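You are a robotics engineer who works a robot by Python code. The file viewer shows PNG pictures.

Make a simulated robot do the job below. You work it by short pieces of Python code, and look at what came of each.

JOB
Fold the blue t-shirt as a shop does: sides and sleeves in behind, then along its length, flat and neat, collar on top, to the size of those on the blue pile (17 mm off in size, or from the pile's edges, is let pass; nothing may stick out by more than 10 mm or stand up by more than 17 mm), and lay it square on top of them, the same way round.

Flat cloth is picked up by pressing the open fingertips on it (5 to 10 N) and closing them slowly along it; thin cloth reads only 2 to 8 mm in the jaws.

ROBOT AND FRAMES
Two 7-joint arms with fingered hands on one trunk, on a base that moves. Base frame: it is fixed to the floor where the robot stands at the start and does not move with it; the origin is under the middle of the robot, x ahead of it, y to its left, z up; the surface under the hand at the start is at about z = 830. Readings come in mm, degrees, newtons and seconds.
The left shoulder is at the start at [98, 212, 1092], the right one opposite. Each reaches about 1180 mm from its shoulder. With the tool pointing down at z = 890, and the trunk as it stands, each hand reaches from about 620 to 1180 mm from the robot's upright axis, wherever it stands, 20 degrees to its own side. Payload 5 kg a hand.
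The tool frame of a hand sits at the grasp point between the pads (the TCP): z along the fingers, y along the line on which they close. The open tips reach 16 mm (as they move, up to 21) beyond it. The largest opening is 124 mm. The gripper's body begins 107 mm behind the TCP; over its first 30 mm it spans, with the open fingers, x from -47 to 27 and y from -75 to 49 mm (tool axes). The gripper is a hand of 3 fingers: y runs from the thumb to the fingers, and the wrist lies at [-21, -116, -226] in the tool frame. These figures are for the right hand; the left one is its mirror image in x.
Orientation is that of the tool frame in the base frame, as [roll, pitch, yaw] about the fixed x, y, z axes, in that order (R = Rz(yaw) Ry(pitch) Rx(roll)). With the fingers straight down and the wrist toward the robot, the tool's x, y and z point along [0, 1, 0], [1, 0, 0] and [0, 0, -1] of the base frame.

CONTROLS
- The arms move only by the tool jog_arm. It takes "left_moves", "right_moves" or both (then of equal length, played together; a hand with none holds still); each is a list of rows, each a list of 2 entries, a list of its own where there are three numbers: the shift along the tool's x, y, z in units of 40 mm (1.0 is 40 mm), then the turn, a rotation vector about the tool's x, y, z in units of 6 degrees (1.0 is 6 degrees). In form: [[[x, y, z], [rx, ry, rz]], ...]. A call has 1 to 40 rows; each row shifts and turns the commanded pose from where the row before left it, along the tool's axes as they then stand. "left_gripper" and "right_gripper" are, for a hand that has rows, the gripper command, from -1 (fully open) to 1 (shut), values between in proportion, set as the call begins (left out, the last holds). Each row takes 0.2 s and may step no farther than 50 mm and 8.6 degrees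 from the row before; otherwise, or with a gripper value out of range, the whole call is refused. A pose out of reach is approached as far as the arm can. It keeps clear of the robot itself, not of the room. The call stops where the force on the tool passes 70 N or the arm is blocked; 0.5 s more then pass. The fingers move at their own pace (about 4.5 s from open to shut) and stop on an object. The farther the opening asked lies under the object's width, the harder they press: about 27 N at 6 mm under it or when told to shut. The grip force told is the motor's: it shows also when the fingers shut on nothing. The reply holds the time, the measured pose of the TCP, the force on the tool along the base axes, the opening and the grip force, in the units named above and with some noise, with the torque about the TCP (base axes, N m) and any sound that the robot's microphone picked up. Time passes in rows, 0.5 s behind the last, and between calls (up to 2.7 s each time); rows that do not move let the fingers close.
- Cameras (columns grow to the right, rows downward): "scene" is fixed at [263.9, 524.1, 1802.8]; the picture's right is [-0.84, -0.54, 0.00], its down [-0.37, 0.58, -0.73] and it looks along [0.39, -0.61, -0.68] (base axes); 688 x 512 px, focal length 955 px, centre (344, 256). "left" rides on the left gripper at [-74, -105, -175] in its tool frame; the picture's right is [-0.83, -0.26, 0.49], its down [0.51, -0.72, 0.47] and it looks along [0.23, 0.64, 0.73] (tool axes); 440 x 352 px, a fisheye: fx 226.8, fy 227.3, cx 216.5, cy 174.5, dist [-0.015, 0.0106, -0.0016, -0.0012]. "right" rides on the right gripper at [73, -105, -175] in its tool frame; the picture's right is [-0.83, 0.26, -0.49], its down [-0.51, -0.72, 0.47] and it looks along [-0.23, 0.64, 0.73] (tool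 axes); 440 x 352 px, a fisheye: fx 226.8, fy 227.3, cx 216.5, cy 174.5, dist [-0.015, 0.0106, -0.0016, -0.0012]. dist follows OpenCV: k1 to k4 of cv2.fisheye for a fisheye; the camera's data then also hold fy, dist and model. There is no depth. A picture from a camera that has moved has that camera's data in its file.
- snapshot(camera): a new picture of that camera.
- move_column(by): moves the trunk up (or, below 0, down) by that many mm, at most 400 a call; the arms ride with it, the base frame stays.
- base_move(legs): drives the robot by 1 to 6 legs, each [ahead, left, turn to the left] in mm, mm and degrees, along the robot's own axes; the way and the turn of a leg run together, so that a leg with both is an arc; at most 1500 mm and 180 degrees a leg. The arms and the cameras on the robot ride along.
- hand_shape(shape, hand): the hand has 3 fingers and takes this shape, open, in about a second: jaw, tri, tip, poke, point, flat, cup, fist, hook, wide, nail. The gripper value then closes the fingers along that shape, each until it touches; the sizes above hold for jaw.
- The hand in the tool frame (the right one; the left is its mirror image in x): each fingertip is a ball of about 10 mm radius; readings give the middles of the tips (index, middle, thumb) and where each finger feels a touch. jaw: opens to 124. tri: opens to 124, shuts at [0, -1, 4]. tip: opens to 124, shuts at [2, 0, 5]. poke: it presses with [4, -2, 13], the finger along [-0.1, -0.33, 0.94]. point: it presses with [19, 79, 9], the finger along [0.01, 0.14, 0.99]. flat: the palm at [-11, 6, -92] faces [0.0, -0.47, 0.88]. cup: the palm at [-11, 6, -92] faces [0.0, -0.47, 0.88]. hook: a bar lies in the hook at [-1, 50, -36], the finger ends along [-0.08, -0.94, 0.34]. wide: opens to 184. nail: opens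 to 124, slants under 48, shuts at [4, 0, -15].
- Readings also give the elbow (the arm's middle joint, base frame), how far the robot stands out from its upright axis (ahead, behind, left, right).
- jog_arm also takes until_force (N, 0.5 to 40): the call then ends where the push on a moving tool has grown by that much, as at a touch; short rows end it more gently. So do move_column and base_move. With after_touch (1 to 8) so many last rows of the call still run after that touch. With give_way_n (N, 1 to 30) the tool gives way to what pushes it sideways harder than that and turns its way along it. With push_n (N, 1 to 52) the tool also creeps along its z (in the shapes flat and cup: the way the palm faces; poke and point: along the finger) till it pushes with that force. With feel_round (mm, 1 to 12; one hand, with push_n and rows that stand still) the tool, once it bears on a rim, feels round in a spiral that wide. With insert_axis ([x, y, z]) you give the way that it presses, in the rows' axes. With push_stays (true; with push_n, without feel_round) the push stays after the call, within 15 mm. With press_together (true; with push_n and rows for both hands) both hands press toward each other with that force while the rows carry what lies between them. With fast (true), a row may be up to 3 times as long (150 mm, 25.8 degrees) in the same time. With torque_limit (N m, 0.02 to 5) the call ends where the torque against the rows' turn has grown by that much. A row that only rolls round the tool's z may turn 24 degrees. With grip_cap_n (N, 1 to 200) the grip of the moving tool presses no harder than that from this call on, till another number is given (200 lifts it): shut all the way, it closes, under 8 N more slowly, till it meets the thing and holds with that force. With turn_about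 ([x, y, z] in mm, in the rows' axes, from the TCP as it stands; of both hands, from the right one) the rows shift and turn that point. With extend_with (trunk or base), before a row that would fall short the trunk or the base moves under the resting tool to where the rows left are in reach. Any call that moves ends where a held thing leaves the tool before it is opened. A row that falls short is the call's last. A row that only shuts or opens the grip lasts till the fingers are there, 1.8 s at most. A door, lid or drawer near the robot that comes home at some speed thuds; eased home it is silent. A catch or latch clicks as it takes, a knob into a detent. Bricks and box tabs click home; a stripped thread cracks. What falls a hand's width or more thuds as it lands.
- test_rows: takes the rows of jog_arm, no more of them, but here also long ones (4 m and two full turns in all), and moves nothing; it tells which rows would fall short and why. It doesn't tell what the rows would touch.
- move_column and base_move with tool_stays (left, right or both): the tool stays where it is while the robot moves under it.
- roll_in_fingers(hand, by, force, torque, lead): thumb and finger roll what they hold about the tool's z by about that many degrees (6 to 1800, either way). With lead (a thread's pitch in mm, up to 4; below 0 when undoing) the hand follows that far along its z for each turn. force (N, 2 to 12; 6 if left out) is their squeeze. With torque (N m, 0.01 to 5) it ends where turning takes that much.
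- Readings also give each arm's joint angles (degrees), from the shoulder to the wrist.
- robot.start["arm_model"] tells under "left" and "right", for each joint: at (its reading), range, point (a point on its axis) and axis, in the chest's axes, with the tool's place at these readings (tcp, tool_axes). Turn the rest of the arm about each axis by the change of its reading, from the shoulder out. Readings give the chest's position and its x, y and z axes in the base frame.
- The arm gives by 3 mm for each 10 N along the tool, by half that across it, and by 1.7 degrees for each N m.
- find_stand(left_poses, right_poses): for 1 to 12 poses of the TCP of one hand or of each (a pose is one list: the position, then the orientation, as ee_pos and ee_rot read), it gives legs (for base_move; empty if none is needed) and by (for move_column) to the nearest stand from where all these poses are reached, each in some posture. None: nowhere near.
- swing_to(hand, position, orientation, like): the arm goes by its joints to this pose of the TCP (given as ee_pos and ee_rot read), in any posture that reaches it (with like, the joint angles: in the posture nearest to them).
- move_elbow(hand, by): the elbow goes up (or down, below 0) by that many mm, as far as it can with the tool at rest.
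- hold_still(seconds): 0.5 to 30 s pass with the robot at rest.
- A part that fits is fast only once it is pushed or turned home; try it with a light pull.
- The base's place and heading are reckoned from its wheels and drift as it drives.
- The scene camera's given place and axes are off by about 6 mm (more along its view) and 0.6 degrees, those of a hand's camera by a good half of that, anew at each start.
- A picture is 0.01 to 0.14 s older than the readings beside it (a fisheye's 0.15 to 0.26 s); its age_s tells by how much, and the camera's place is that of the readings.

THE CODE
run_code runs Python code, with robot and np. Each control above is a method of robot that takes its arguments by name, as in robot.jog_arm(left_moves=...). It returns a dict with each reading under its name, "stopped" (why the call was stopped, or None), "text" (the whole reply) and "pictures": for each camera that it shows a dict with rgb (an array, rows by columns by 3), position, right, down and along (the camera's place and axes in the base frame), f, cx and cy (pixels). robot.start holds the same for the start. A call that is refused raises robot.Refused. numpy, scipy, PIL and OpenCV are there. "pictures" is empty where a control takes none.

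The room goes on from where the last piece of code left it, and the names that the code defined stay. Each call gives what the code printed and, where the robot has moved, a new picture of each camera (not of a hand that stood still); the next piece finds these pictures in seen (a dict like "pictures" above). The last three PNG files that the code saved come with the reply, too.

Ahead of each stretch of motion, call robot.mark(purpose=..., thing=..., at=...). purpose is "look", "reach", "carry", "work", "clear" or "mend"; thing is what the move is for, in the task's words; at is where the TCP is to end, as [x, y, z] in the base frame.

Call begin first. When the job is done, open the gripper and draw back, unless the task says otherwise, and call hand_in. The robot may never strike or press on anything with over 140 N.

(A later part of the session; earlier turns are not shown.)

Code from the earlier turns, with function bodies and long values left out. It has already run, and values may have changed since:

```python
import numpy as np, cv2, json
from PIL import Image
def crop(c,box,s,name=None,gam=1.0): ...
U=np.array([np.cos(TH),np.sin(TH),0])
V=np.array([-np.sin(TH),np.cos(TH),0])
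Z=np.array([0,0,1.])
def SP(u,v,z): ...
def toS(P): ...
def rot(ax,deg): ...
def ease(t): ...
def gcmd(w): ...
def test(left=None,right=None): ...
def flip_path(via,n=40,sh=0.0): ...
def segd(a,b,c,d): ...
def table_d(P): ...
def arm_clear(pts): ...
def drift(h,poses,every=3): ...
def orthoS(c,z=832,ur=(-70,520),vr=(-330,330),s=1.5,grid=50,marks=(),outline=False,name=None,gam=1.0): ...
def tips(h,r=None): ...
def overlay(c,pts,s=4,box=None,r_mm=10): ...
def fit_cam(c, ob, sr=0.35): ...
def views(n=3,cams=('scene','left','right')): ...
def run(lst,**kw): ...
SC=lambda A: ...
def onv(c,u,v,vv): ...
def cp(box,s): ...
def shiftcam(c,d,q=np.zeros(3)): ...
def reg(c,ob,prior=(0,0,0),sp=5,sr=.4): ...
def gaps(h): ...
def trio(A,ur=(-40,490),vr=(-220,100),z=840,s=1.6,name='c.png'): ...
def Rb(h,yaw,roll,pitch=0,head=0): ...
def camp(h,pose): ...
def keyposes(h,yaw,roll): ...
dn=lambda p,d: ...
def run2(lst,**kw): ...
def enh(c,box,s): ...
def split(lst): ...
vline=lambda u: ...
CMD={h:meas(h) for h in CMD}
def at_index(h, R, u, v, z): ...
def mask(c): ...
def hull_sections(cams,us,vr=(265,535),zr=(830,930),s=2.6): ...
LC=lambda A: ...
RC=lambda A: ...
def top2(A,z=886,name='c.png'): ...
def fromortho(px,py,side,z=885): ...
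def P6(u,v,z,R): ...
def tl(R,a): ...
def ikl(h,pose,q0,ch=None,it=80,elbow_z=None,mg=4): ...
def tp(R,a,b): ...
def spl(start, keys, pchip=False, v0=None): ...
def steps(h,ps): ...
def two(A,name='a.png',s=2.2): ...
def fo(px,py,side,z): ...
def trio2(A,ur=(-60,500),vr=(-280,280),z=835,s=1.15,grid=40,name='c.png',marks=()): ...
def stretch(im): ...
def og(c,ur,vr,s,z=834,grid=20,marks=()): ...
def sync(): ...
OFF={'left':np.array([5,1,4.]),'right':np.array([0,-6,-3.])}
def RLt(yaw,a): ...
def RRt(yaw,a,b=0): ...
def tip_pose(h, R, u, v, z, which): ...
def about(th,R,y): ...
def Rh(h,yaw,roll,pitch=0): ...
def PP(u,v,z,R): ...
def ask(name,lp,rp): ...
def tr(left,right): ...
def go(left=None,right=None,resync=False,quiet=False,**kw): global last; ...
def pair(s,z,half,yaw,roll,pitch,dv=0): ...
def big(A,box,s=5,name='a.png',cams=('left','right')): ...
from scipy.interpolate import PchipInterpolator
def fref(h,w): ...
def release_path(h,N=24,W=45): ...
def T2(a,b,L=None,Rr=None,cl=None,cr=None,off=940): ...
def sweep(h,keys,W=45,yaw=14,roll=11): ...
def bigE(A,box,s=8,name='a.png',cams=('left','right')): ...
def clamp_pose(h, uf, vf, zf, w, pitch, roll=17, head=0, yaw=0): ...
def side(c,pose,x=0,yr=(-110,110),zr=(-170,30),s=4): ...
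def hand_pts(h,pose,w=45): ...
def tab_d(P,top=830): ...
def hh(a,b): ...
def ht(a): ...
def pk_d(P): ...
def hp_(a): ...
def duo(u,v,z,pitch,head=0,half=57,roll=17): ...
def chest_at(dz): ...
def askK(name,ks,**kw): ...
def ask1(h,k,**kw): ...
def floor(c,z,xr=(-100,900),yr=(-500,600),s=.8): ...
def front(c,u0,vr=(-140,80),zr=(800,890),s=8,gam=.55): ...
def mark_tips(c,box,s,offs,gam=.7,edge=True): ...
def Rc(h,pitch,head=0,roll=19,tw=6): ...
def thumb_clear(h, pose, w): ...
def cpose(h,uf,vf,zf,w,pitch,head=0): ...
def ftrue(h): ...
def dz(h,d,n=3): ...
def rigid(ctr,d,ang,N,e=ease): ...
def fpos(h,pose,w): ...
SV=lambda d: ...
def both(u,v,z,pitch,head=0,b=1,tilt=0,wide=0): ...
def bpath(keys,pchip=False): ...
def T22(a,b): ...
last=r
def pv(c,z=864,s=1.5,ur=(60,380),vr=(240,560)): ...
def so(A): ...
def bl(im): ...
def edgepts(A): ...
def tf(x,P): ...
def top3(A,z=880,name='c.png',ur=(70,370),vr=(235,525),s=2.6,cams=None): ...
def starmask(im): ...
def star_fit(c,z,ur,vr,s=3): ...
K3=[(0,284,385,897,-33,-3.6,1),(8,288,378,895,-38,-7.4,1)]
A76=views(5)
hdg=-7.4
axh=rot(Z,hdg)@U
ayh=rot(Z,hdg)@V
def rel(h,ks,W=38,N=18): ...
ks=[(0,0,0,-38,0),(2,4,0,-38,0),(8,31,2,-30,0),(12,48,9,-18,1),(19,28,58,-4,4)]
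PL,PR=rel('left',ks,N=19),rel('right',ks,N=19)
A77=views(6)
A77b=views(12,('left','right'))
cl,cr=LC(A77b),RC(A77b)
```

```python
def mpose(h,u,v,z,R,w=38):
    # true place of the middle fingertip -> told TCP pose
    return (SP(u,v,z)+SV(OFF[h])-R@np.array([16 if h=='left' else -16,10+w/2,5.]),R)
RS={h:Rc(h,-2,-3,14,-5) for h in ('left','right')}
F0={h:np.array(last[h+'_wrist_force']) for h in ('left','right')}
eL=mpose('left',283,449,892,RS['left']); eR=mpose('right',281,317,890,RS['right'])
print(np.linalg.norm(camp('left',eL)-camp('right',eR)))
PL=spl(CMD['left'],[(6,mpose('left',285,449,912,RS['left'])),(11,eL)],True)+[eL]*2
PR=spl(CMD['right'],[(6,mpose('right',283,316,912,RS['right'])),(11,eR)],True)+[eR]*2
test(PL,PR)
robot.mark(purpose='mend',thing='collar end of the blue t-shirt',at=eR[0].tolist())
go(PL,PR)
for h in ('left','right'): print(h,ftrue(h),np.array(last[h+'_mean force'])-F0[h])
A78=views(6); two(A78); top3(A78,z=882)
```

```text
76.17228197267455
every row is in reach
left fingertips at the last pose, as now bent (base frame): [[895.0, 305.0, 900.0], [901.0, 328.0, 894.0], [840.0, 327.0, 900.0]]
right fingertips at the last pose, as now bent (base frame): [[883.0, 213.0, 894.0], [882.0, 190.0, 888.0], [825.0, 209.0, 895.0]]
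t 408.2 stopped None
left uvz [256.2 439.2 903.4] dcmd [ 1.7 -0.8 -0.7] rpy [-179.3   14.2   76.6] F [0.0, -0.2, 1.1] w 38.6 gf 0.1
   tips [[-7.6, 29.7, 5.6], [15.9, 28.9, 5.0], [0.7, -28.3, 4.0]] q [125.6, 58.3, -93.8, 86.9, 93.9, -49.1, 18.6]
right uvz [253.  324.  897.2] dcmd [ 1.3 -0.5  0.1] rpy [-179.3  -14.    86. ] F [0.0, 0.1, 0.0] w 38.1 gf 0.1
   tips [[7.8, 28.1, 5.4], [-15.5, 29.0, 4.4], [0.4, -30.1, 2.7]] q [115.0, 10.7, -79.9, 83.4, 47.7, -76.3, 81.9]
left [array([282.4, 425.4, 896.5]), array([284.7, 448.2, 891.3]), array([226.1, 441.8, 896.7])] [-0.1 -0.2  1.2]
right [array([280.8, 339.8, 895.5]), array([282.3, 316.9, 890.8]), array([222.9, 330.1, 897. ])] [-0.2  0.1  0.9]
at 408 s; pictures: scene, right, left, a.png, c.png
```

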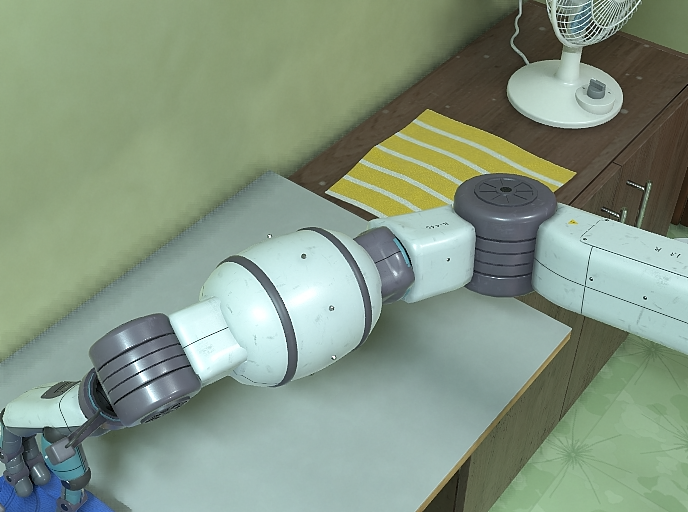

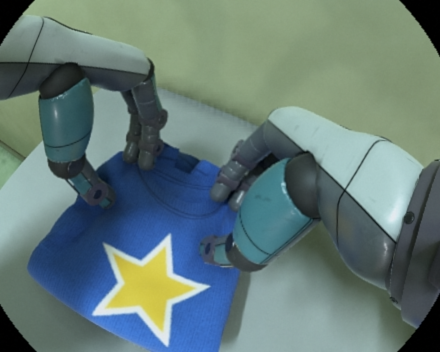

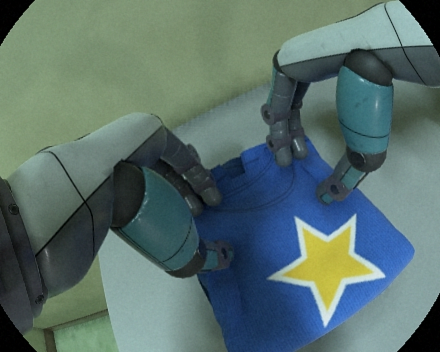

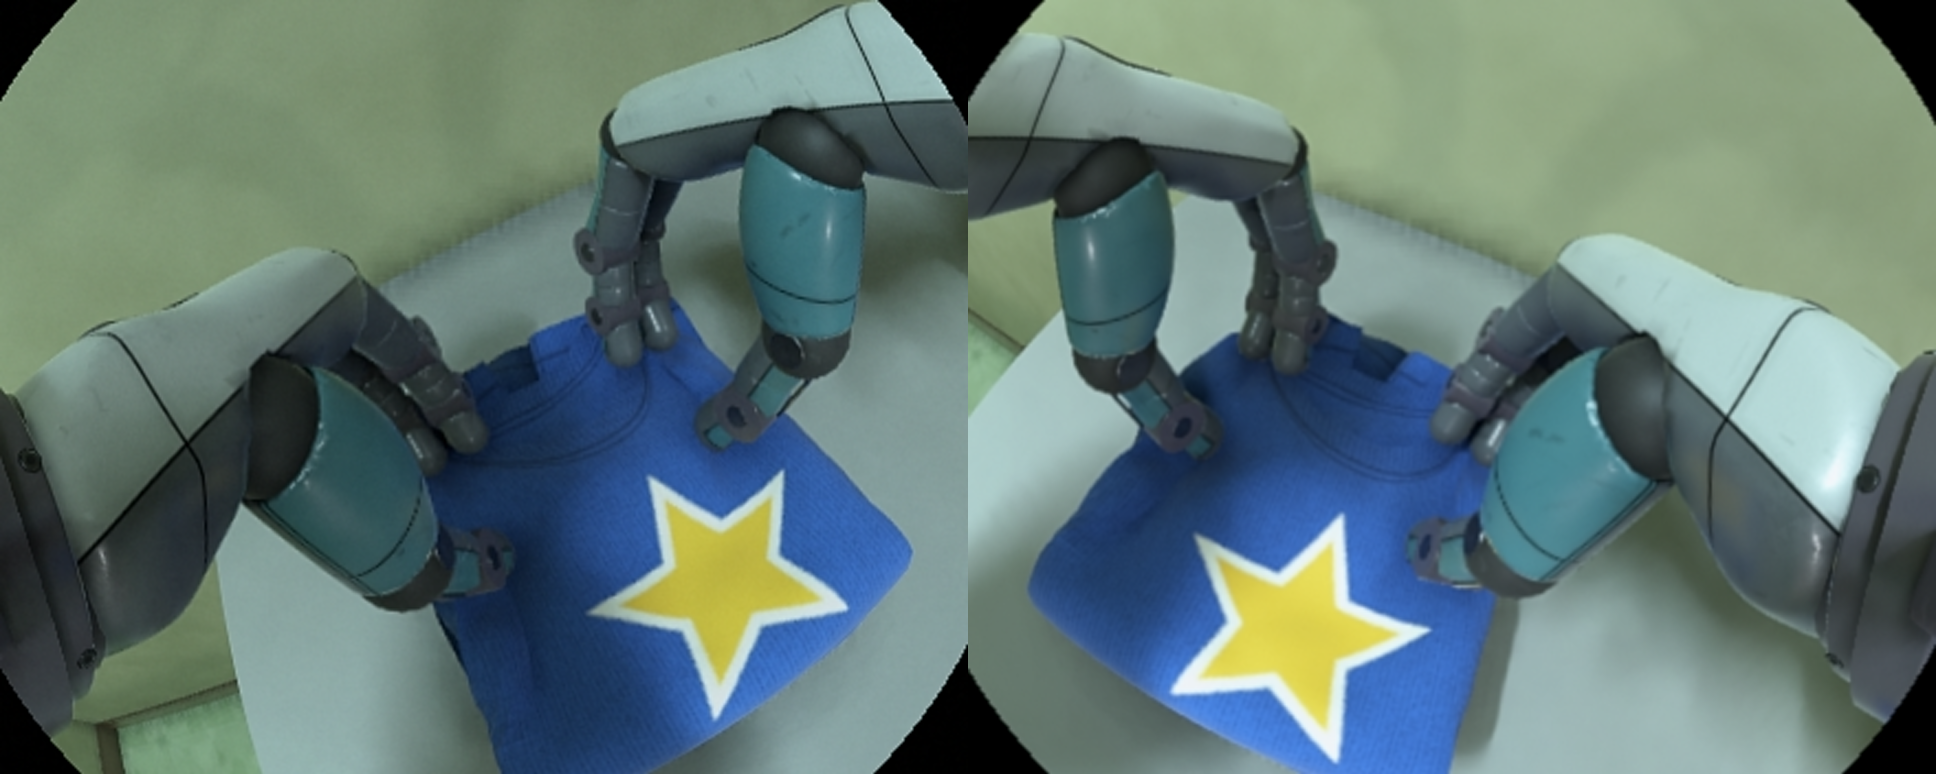

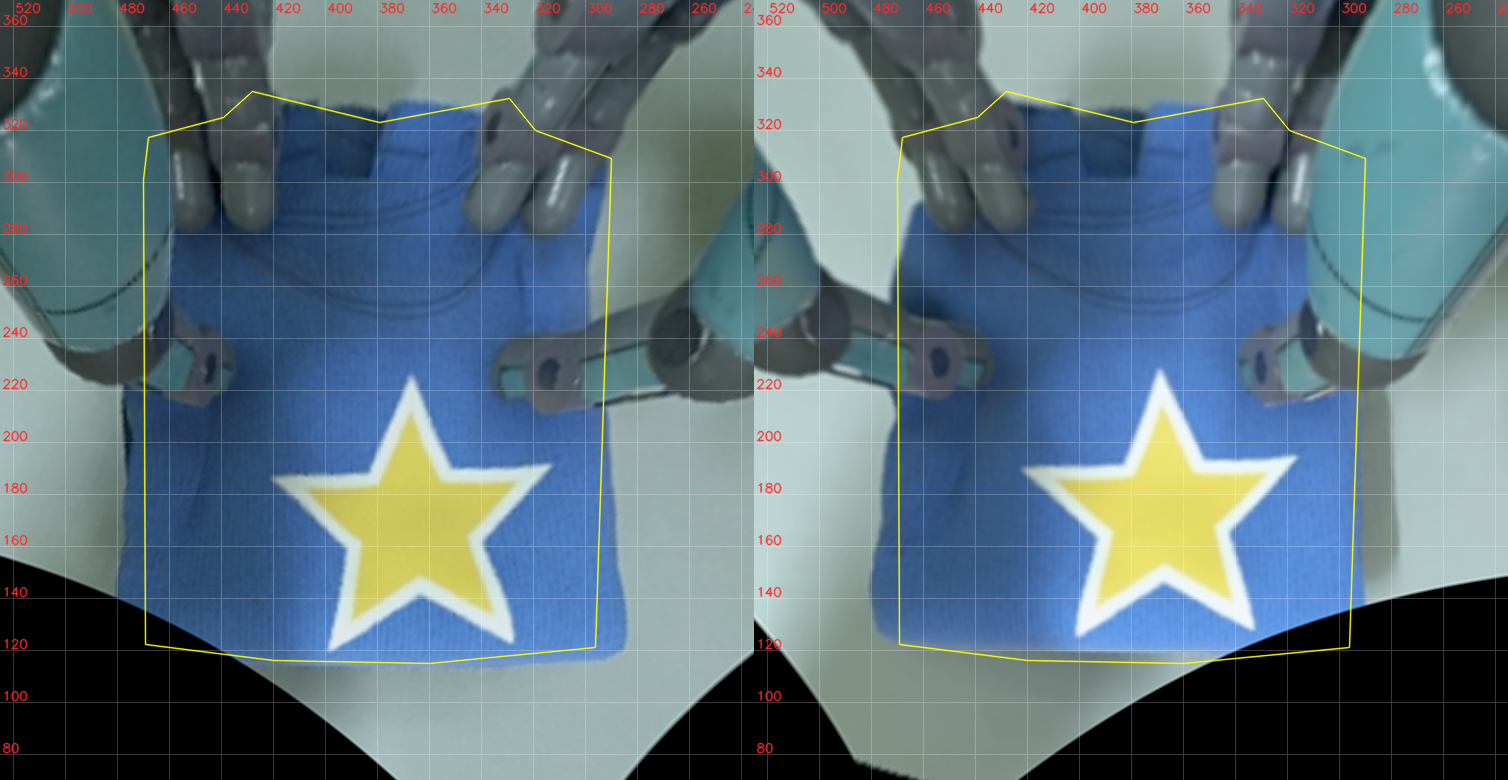

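```python
def shift(h,d,N,still=0): 
    p,R=CMD[h]; return [(p+d*ease(i/N),R) for i in range(1,N+1)]+[(p+d,R)]*still
robot.mark(purpose='mend',thing='collar end of the blue t-shirt',at=(CMD['right'][0]+U*21).tolist())
go(shift('left',U*9,5,2),shift('right',U*9-V*.5,5,2))
for h in ('left','right'): print(h,ftrue(h),np.array(last[h+'_mean force'])-F0[h])
A79=views(6)
def cmp(As,ur=(100,345),vr=(275,490),s=3.6,z=882,name='a.png'):
    Image.fromarray(np.vstack([np.hstack([og(f(A),ur,vr,s,z=z) for A in As]) for f in (LC,RC)])).save(name)
cmp([A78,A79],ur=(230,345),vr=(300,460),s=5.5)
top3(A79,z=882)
for A in (A78,A79): print(star_fit(LC(A),892,(90,240),(290,440)),star_fit(RC(A),890,(90,240),(290,440)))
```

```text
t 409.7 stopped None
left uvz [265.4 439.4 903.2] dcmd [ 1.9 -0.6 -0.9] rpy [-179.3   14.2   76.5] F [-0.8, 0.1, 0.9] w 38.6 gf 0.0
   tips [[-7.6, 29.7, 5.6], [15.9, 28.9, 5.0], [0.3, -29.3, 3.1]] q [126.3, 57.3, -94.9, 85.2, 95.0, -48.7, 17.7]
right uvz [262.1 323.4 897.5] dcmd [ 1.4 -0.6  0.4] rpy [-179.3  -14.1   86. ] F [-0.7, 0.0, -0.4] w 38.1 gf 0.1
   tips [[7.8, 28.1, 5.4], [-15.5, 29.0, 4.4], [0.4, -30.1, 2.7]] q [115.0, 10.4, -79.6, 81.9, 47.9, -75.6, 80.8]
left [array([291.5, 425.6, 896.3]), array([293.9, 448.4, 891.1]), array([234.3, 442. , 897.5])] [-0.7  0.3  1.1]
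right [array([289.9, 339.2, 895.8]), array([291.4, 316.3, 891.1]), array([232. , 329.5, 897.3])] [-0.7  0.   0.5]
{'area': 2363, 'u': np.float64(166.6), 'v': np.float64(368.6), 'ang': np.float64(3.5)} {'area': 2245, 'u': np.float64(170.7), 'v': np.float64(367.1), 'ang': np.float64(1.3)}
{'area': 2359, 'u': np.float64(171.2), 'v': np.float64(368.1), 'ang': np.float64(3.6)} {'area': 2222, 'u': np.float64(175.6), 'v': np.float64(366.4), 'ang': np.float64(1.3)}
at 410 s; pictures: scene, right, left, a.png, c.png
```

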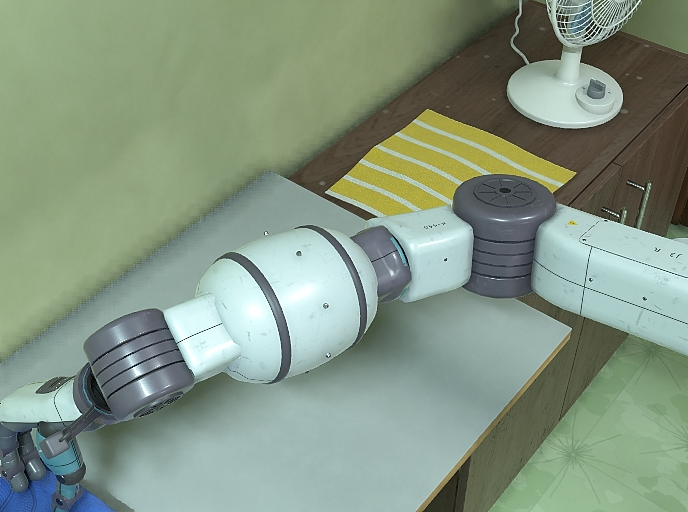

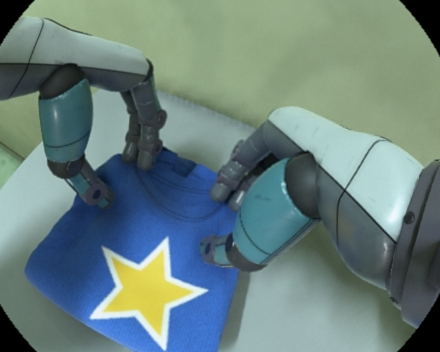

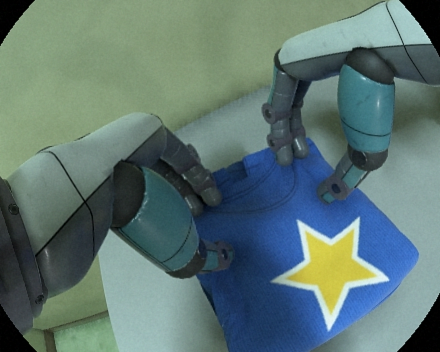

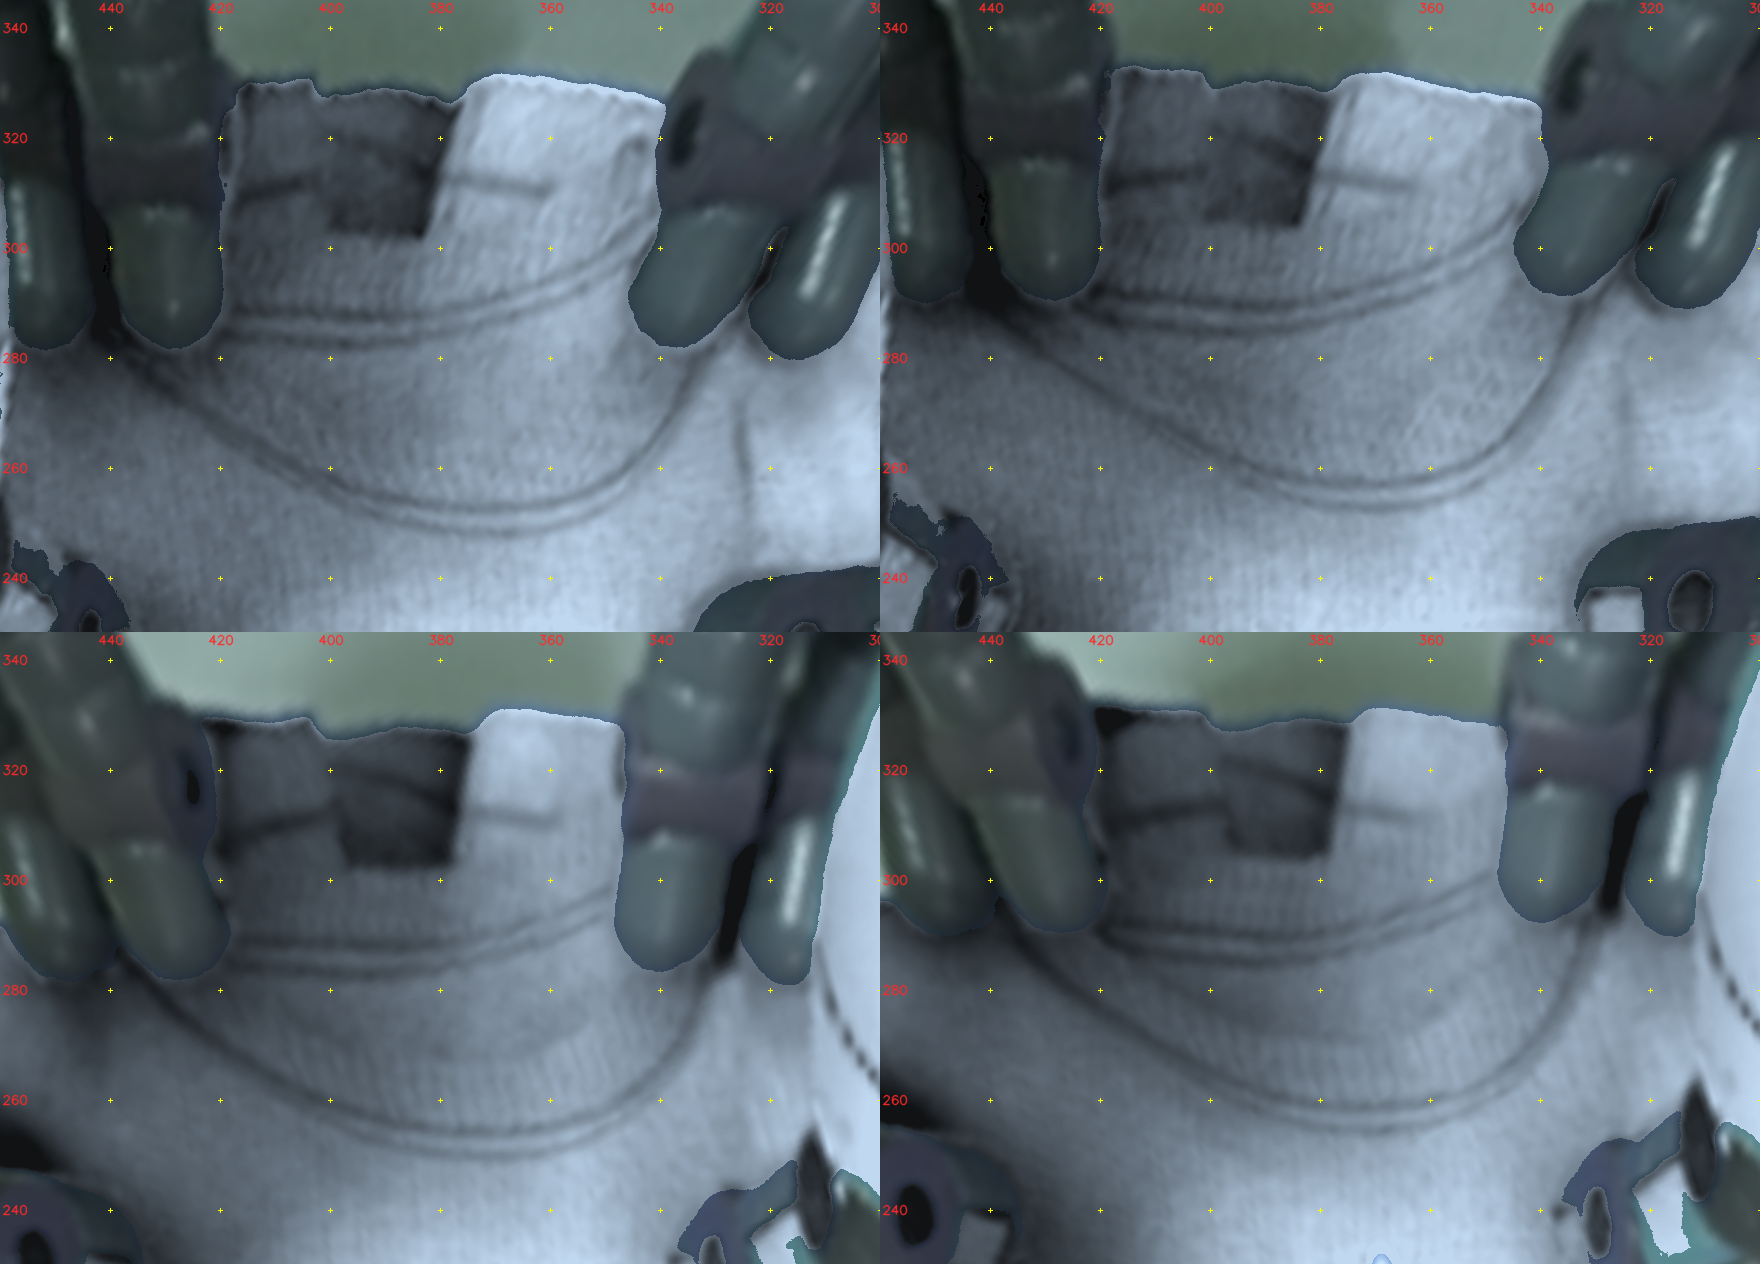

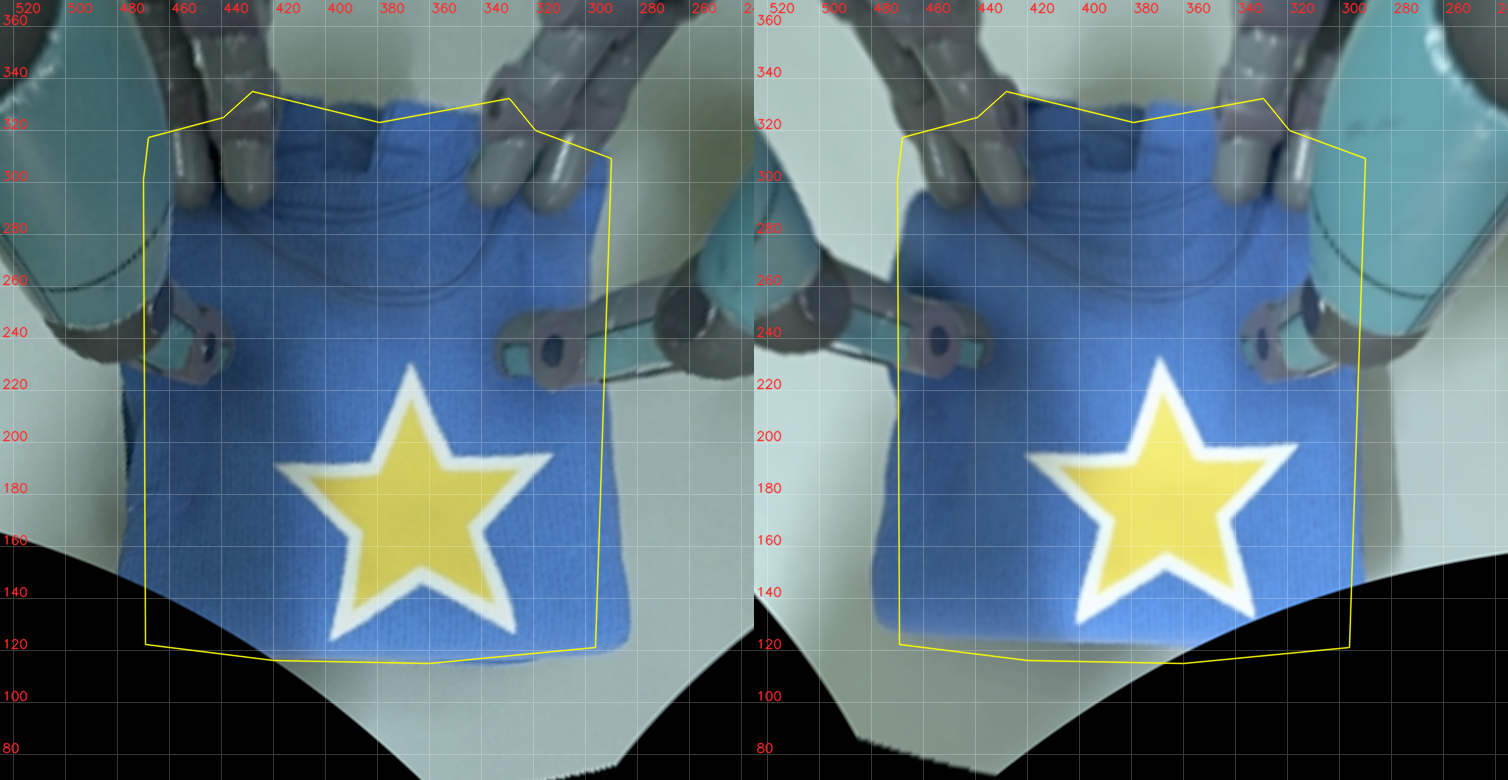

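```python
A79b=views(14,('left','right')); cl,cr=LC(A79b),RC(A79b); print(toS(cl['position']),toS(cr['position']))
Image.fromarray(np.vstack([og(c,(95,160),(275,495),8,z=878,grid=10) for c in (cl,cr)])).save('a.png')
Image.fromarray(np.hstack([crop(cl,(290,230,430,352),7,gam=.7),crop(cr,(15,240,155,352),7,gam=.7)[:854] if False else np.pad(crop(cr,(15,240,155,352),7,gam=.7),((0,70),(0,0),(0,0)))])).save('b.png')
```

```text
[ 158.4  424.2 1088.7] [ 158.2  355.4 1087.2]
at 410 s; pictures: a.png, b.png
```

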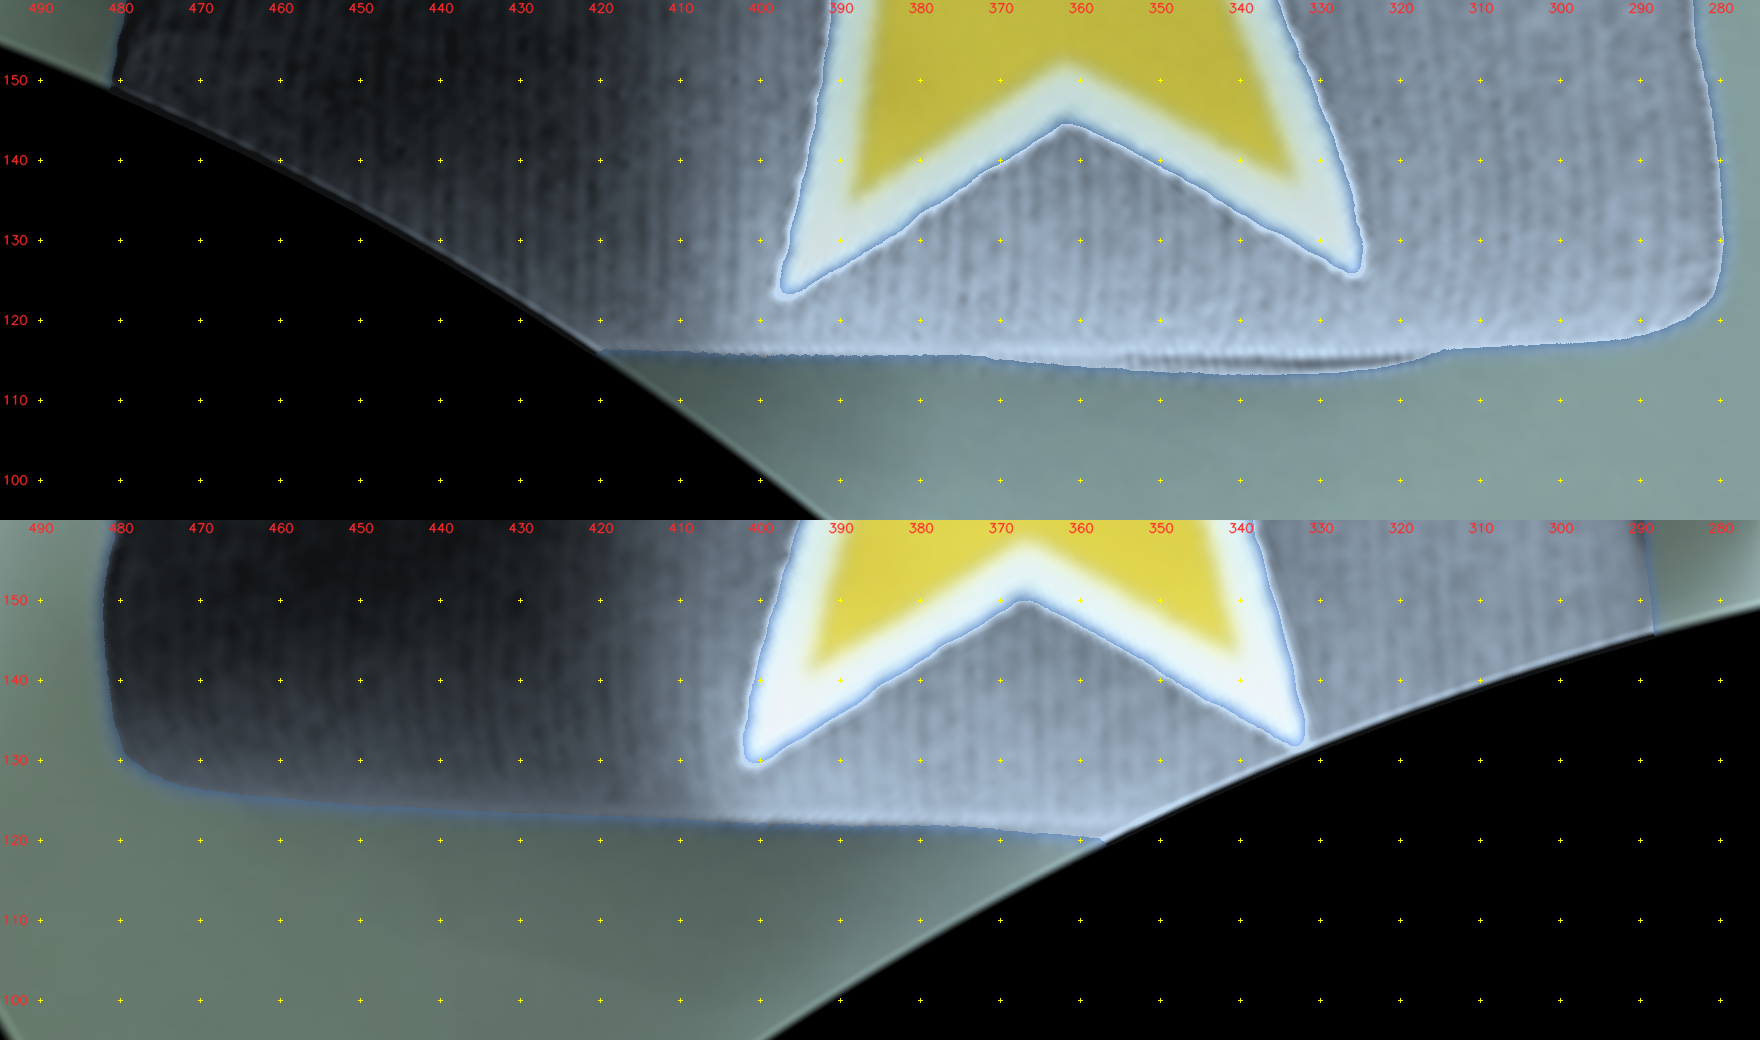

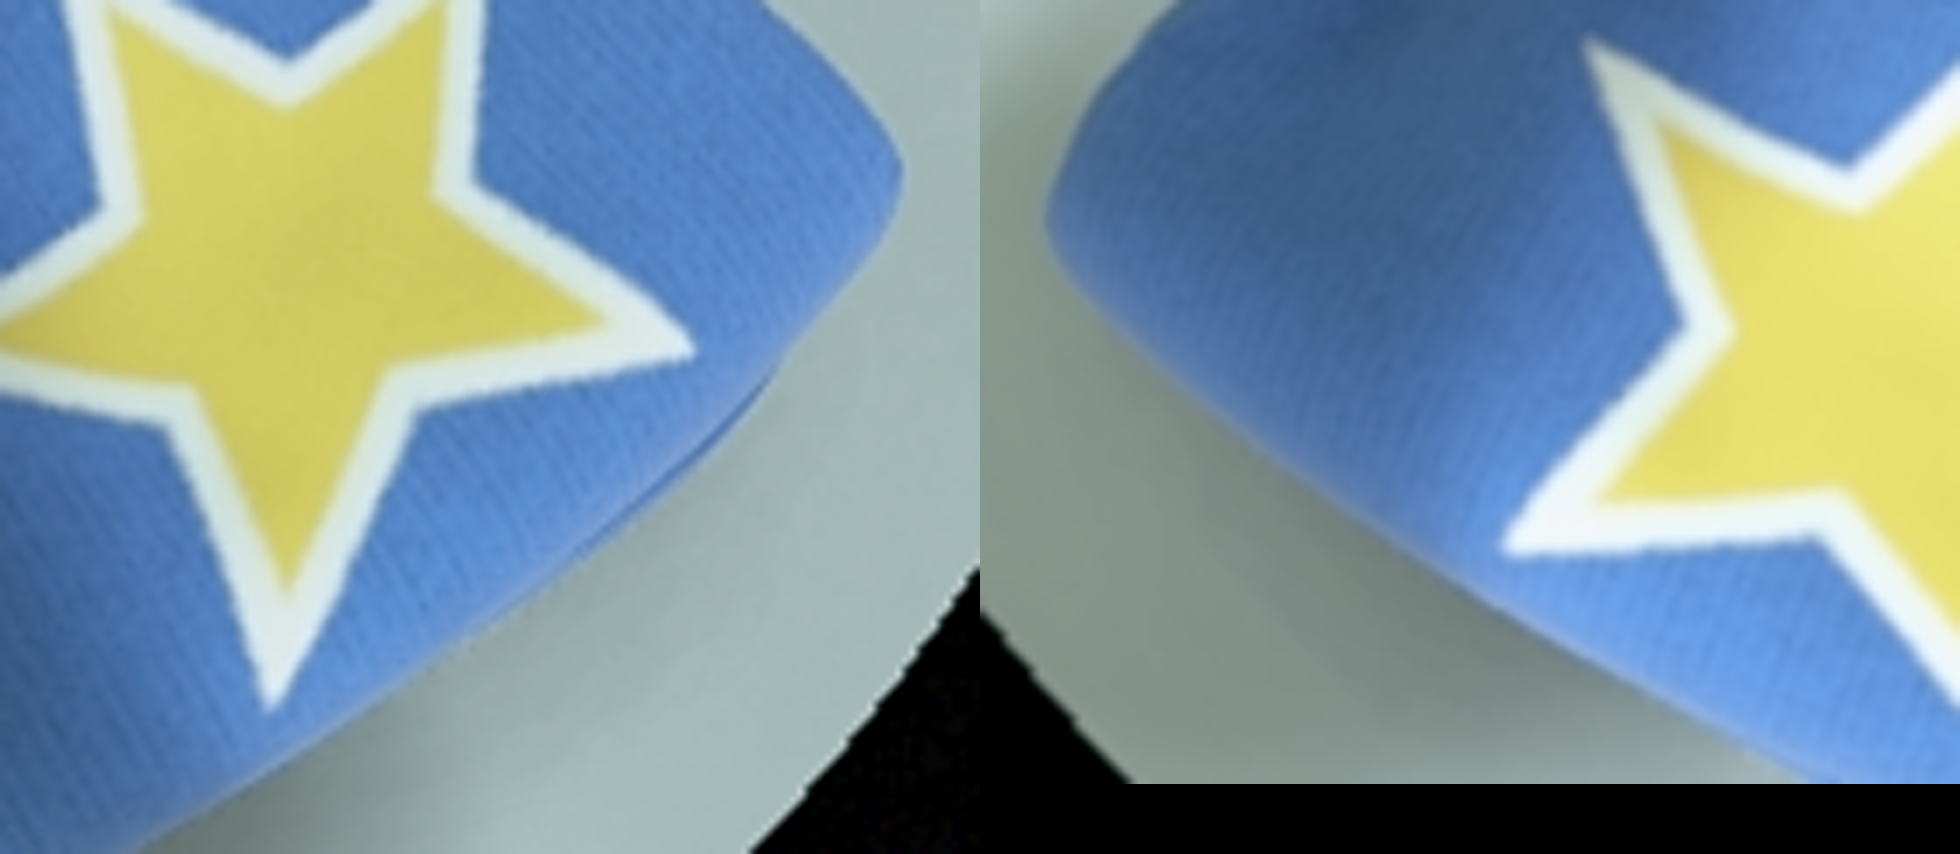

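```python
def via(h,ds,ns):
    p,R=CMD[h]; return spl(CMD[h],[(n,(p+d,R)) for d,n in zip(ds,ns)],True)+[(p+ds[-1],R)]*2
PL=via('left',[U*1-Z*1.5,U*13-Z*1.5],[2,8]); PR=via('right',[U*1-Z*2.5,U*13-Z*2.5-V*1.5],[2,8])
robot.mark(purpose='mend',thing='collar end of the blue t-shirt',at=PR[-1][0].tolist())
go(PL,PR)
for h in ('left','right'): print(h,ftrue(h),np.array(last[h+'_mean force'])-F0[h])
A80=views(8)
cmp([A79,A80],ur=(230,345),vr=(300,460),s=5.5)
top3(A80,z=882)
for A in (A79,A80): print(star_fit(LC(A),892,(90,250),(290,440)),star_fit(RC(A),890,(90,250),(290,440)))
```

```text
t 412.2 stopped None
left uvz [278.3 439.8 902.2] dcmd [ 1.8 -0.1 -0.4] rpy [-179.4   14.2   76.4] F [0.2, -0.5, 0.2] w 28.2 gf 1.1
   tips [[-8.1, 24.2, 5.0], [15.7, 23.0, 5.1], [-0.7, -23.3, 2.8]] q [125.9, 55.8, -94.4, 82.8, 95.6, -48.8, 16.5]
right uvz [274.7 322.6 895.1] dcmd [1.1 0.2 0.5] rpy [-179.3  -14.    86. ] F [-1.1, 0.2, -0.1] w 38.1 gf 0.1
   tips [[7.8, 28.1, 5.4], [-16.7, 27.7, 5.1], [0.4, -30.1, 2.7]] q [115.5, 10.1, -80.1, 79.8, 48.5, -74.3, 79.7]
left [array([298.9, 426.4, 896.1]), array([300.9, 449.4, 890.2]), array([253. , 440.8, 896.9])] [-0.1 -0.1  0.4]
right [array([302.5, 338.4, 893.4]), array([302.8, 314.5, 887.8]), array([244.6, 328.7, 894.9])] [-0.9  0.   0.6]
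{'area': 2359, 'u': np.float64(171.2), 'v': np.float64(368.1), 'ang': np.float64(3.6)} {'area': 2222, 'u': np.float64(175.6), 'v': np.float64(366.4), 'ang': np.float64(1.3)}
{'area': 2406, 'u': np.float64(177.2), 'v': np.float64(368.3), 'ang': np.float64(3.3)} {'area': 2297, 'u': np.float64(181.2), 'v': np.float64(366.3), 'ang': np.float64(1.3)}
at 413 s; pictures: scene, right, left, a.png, c.png
```

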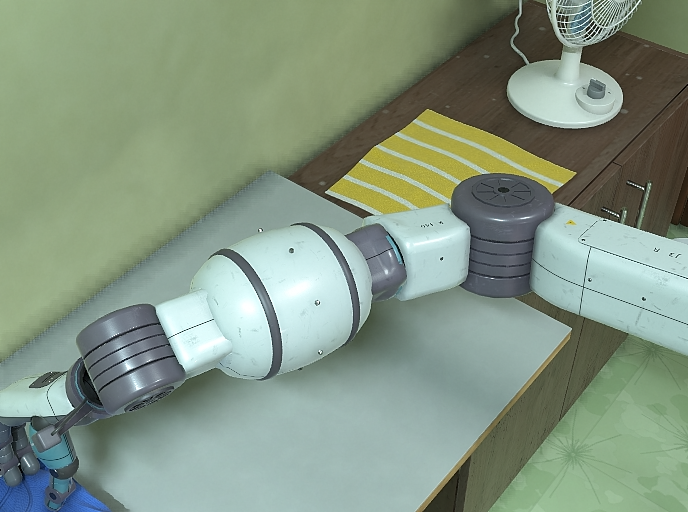

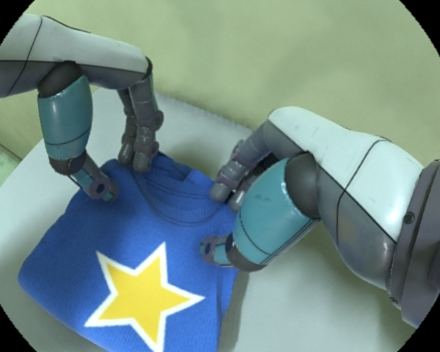

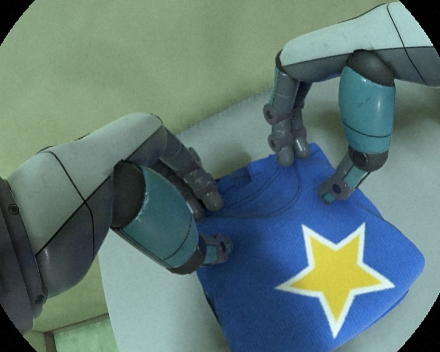

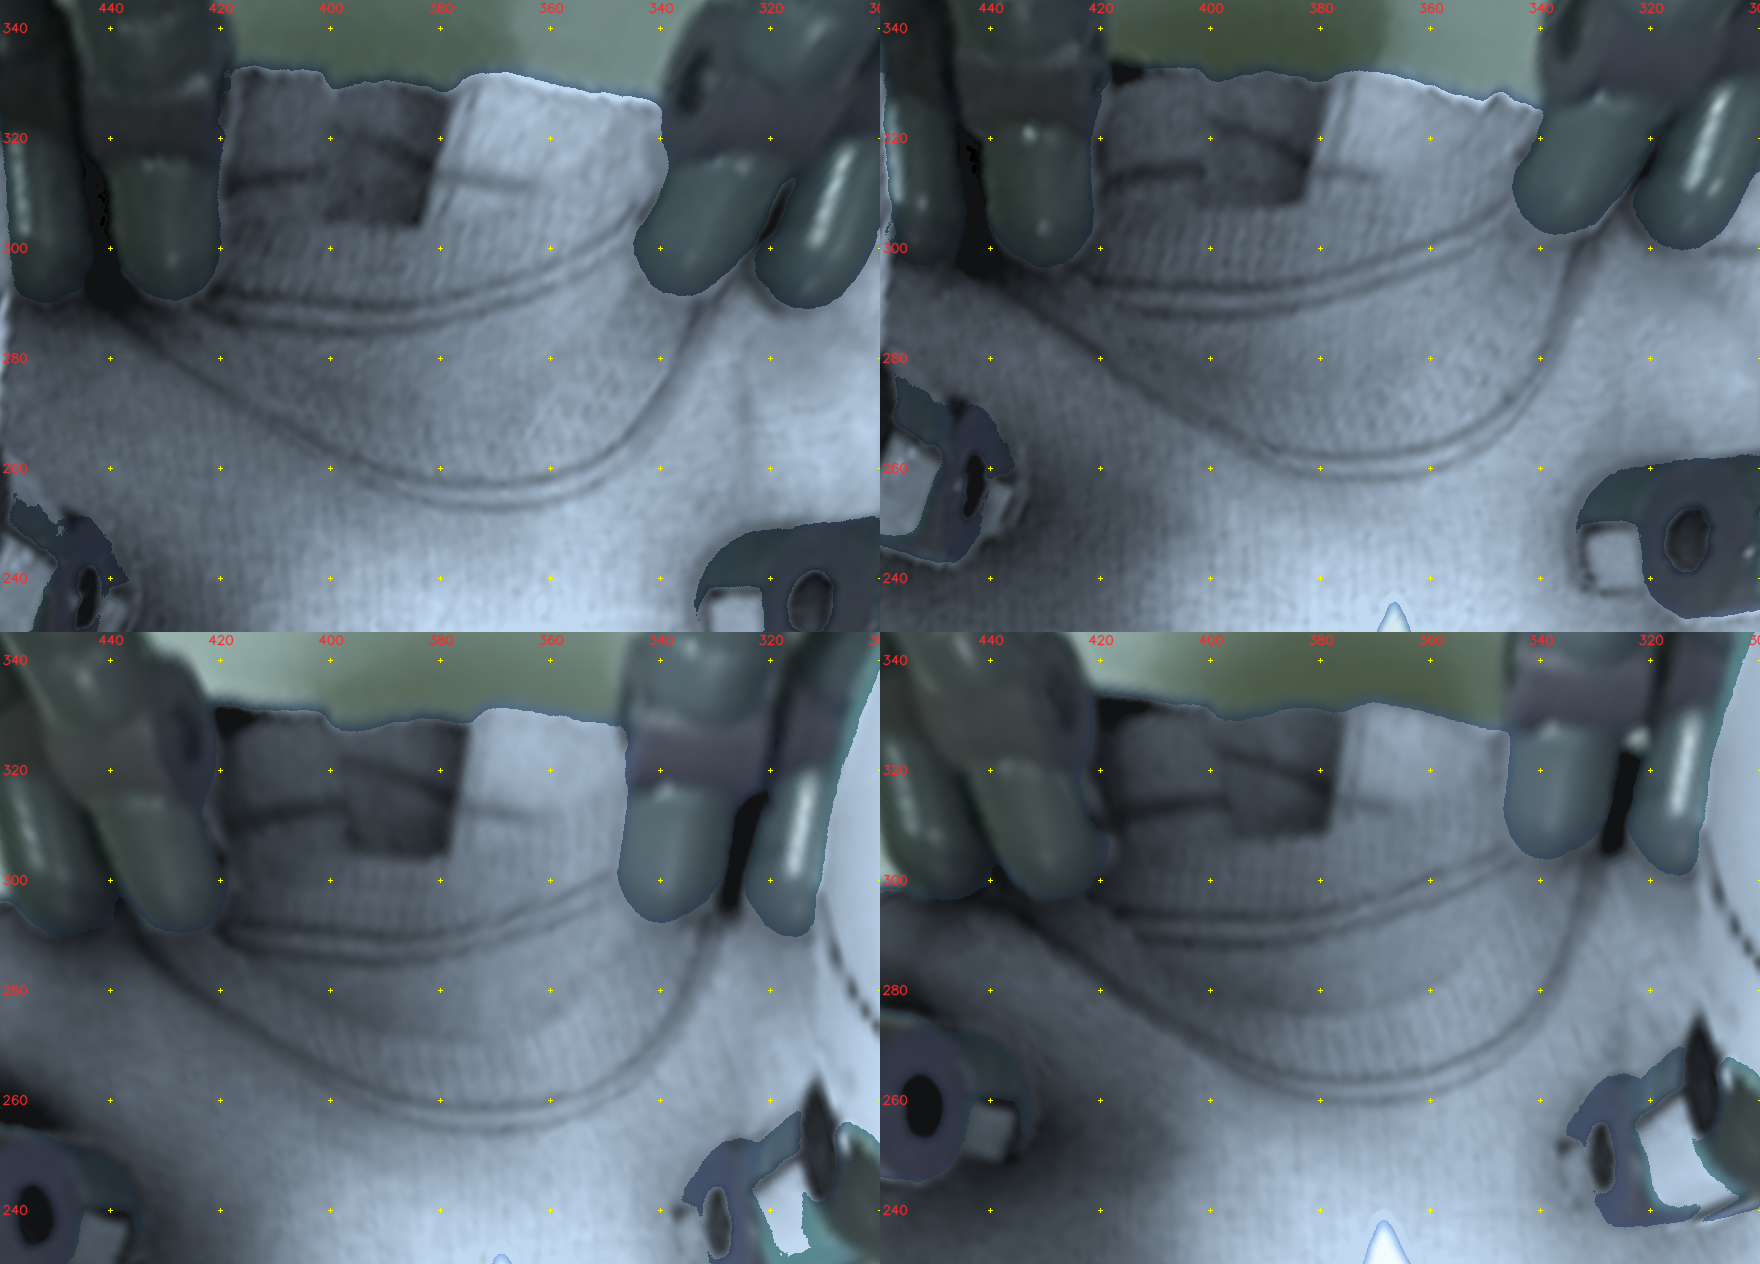

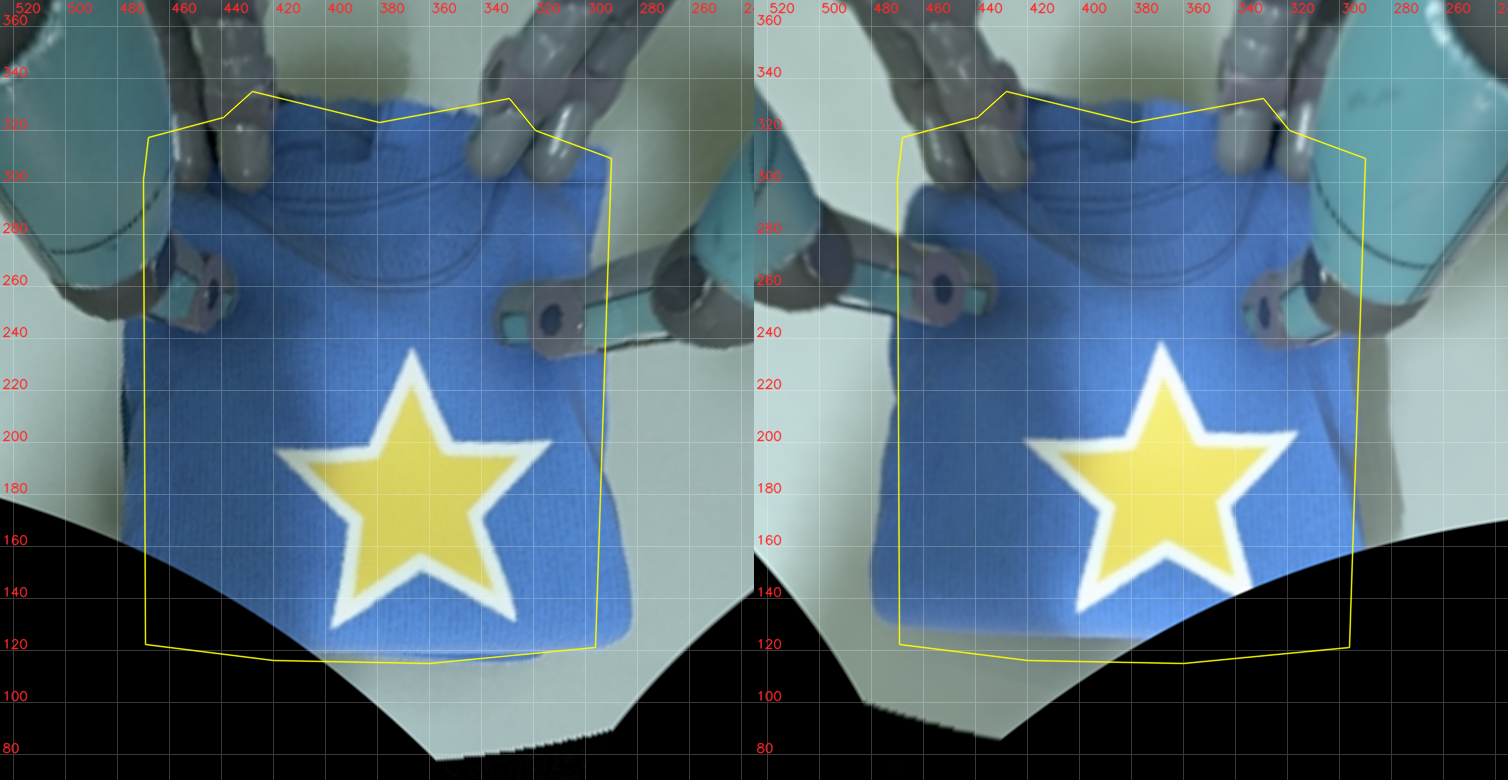

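```python
def lift(h,dv):
    p,R=CMD[h]; return spl(CMD[h],[(4,(p+Z*22,R)),(12,(p+Z*95-U*45+V*dv,R))],True)
PL,PR=lift('left',35),lift('right',-35); test(PL,PR)
robot.mark(purpose='clear',thing='folded blue t-shirt',at=PR[-1][0].tolist())
go(PL,PR)
A81=views(10); two(A81); top3(A81,z=882)
Image.fromarray(crop(SC(A81),(0,400,160,512),7,gam=.7)).save('b.png')
print(toS(LC(A81)['position']),toS(RC(A81)['position']))
```

```text
every row is in reach
left fingertips at the last pose, as now bent (base frame): [[869.0, 344.0, 993.0], [876.0, 367.0, 988.0], [827.0, 362.0, 994.0]]
right fingertips at the last pose, as now bent (base frame): [[857.0, 179.0, 987.0], [855.0, 156.0, 981.0], [798.0, 175.0, 987.0]]
t 415.8 stopped None
left uvz [233.8 475.2 996.6] dcmd [ 2.4  0.1 -1. ] rpy [-179.4   14.3   76.5] F [0.0, 0.0, -0.1] w 38.6 gf 0.1
   tips [[-8.0, 27.9, 4.7], [16.2, 29.0, 5.6], [-0.1, -28.5, 2.6]] q [131.8, 61.8, -91.4, 87.2, 98.3, -57.3, 15.5]
right uvz [230.  287.2 990.1] dcmd [ 1.3 -0.3  0.5] rpy [-179.3  -14.1   85.9] F [-0.6, 0.1, -0.5] w 38.1 gf 0.1
   tips [[7.8, 28.1, 5.4], [-16.7, 27.7, 5.1], [0.4, -30.1, 2.7]] q [120.0, 15.0, -75.9, 90.5, 53.2, -83.0, 81.5]
[ 126.5  460.4 1181.9] [ 126.2  319.3 1180.3]
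at 416 s; pictures: scene, right, left, a.png, c.png, b.png
```

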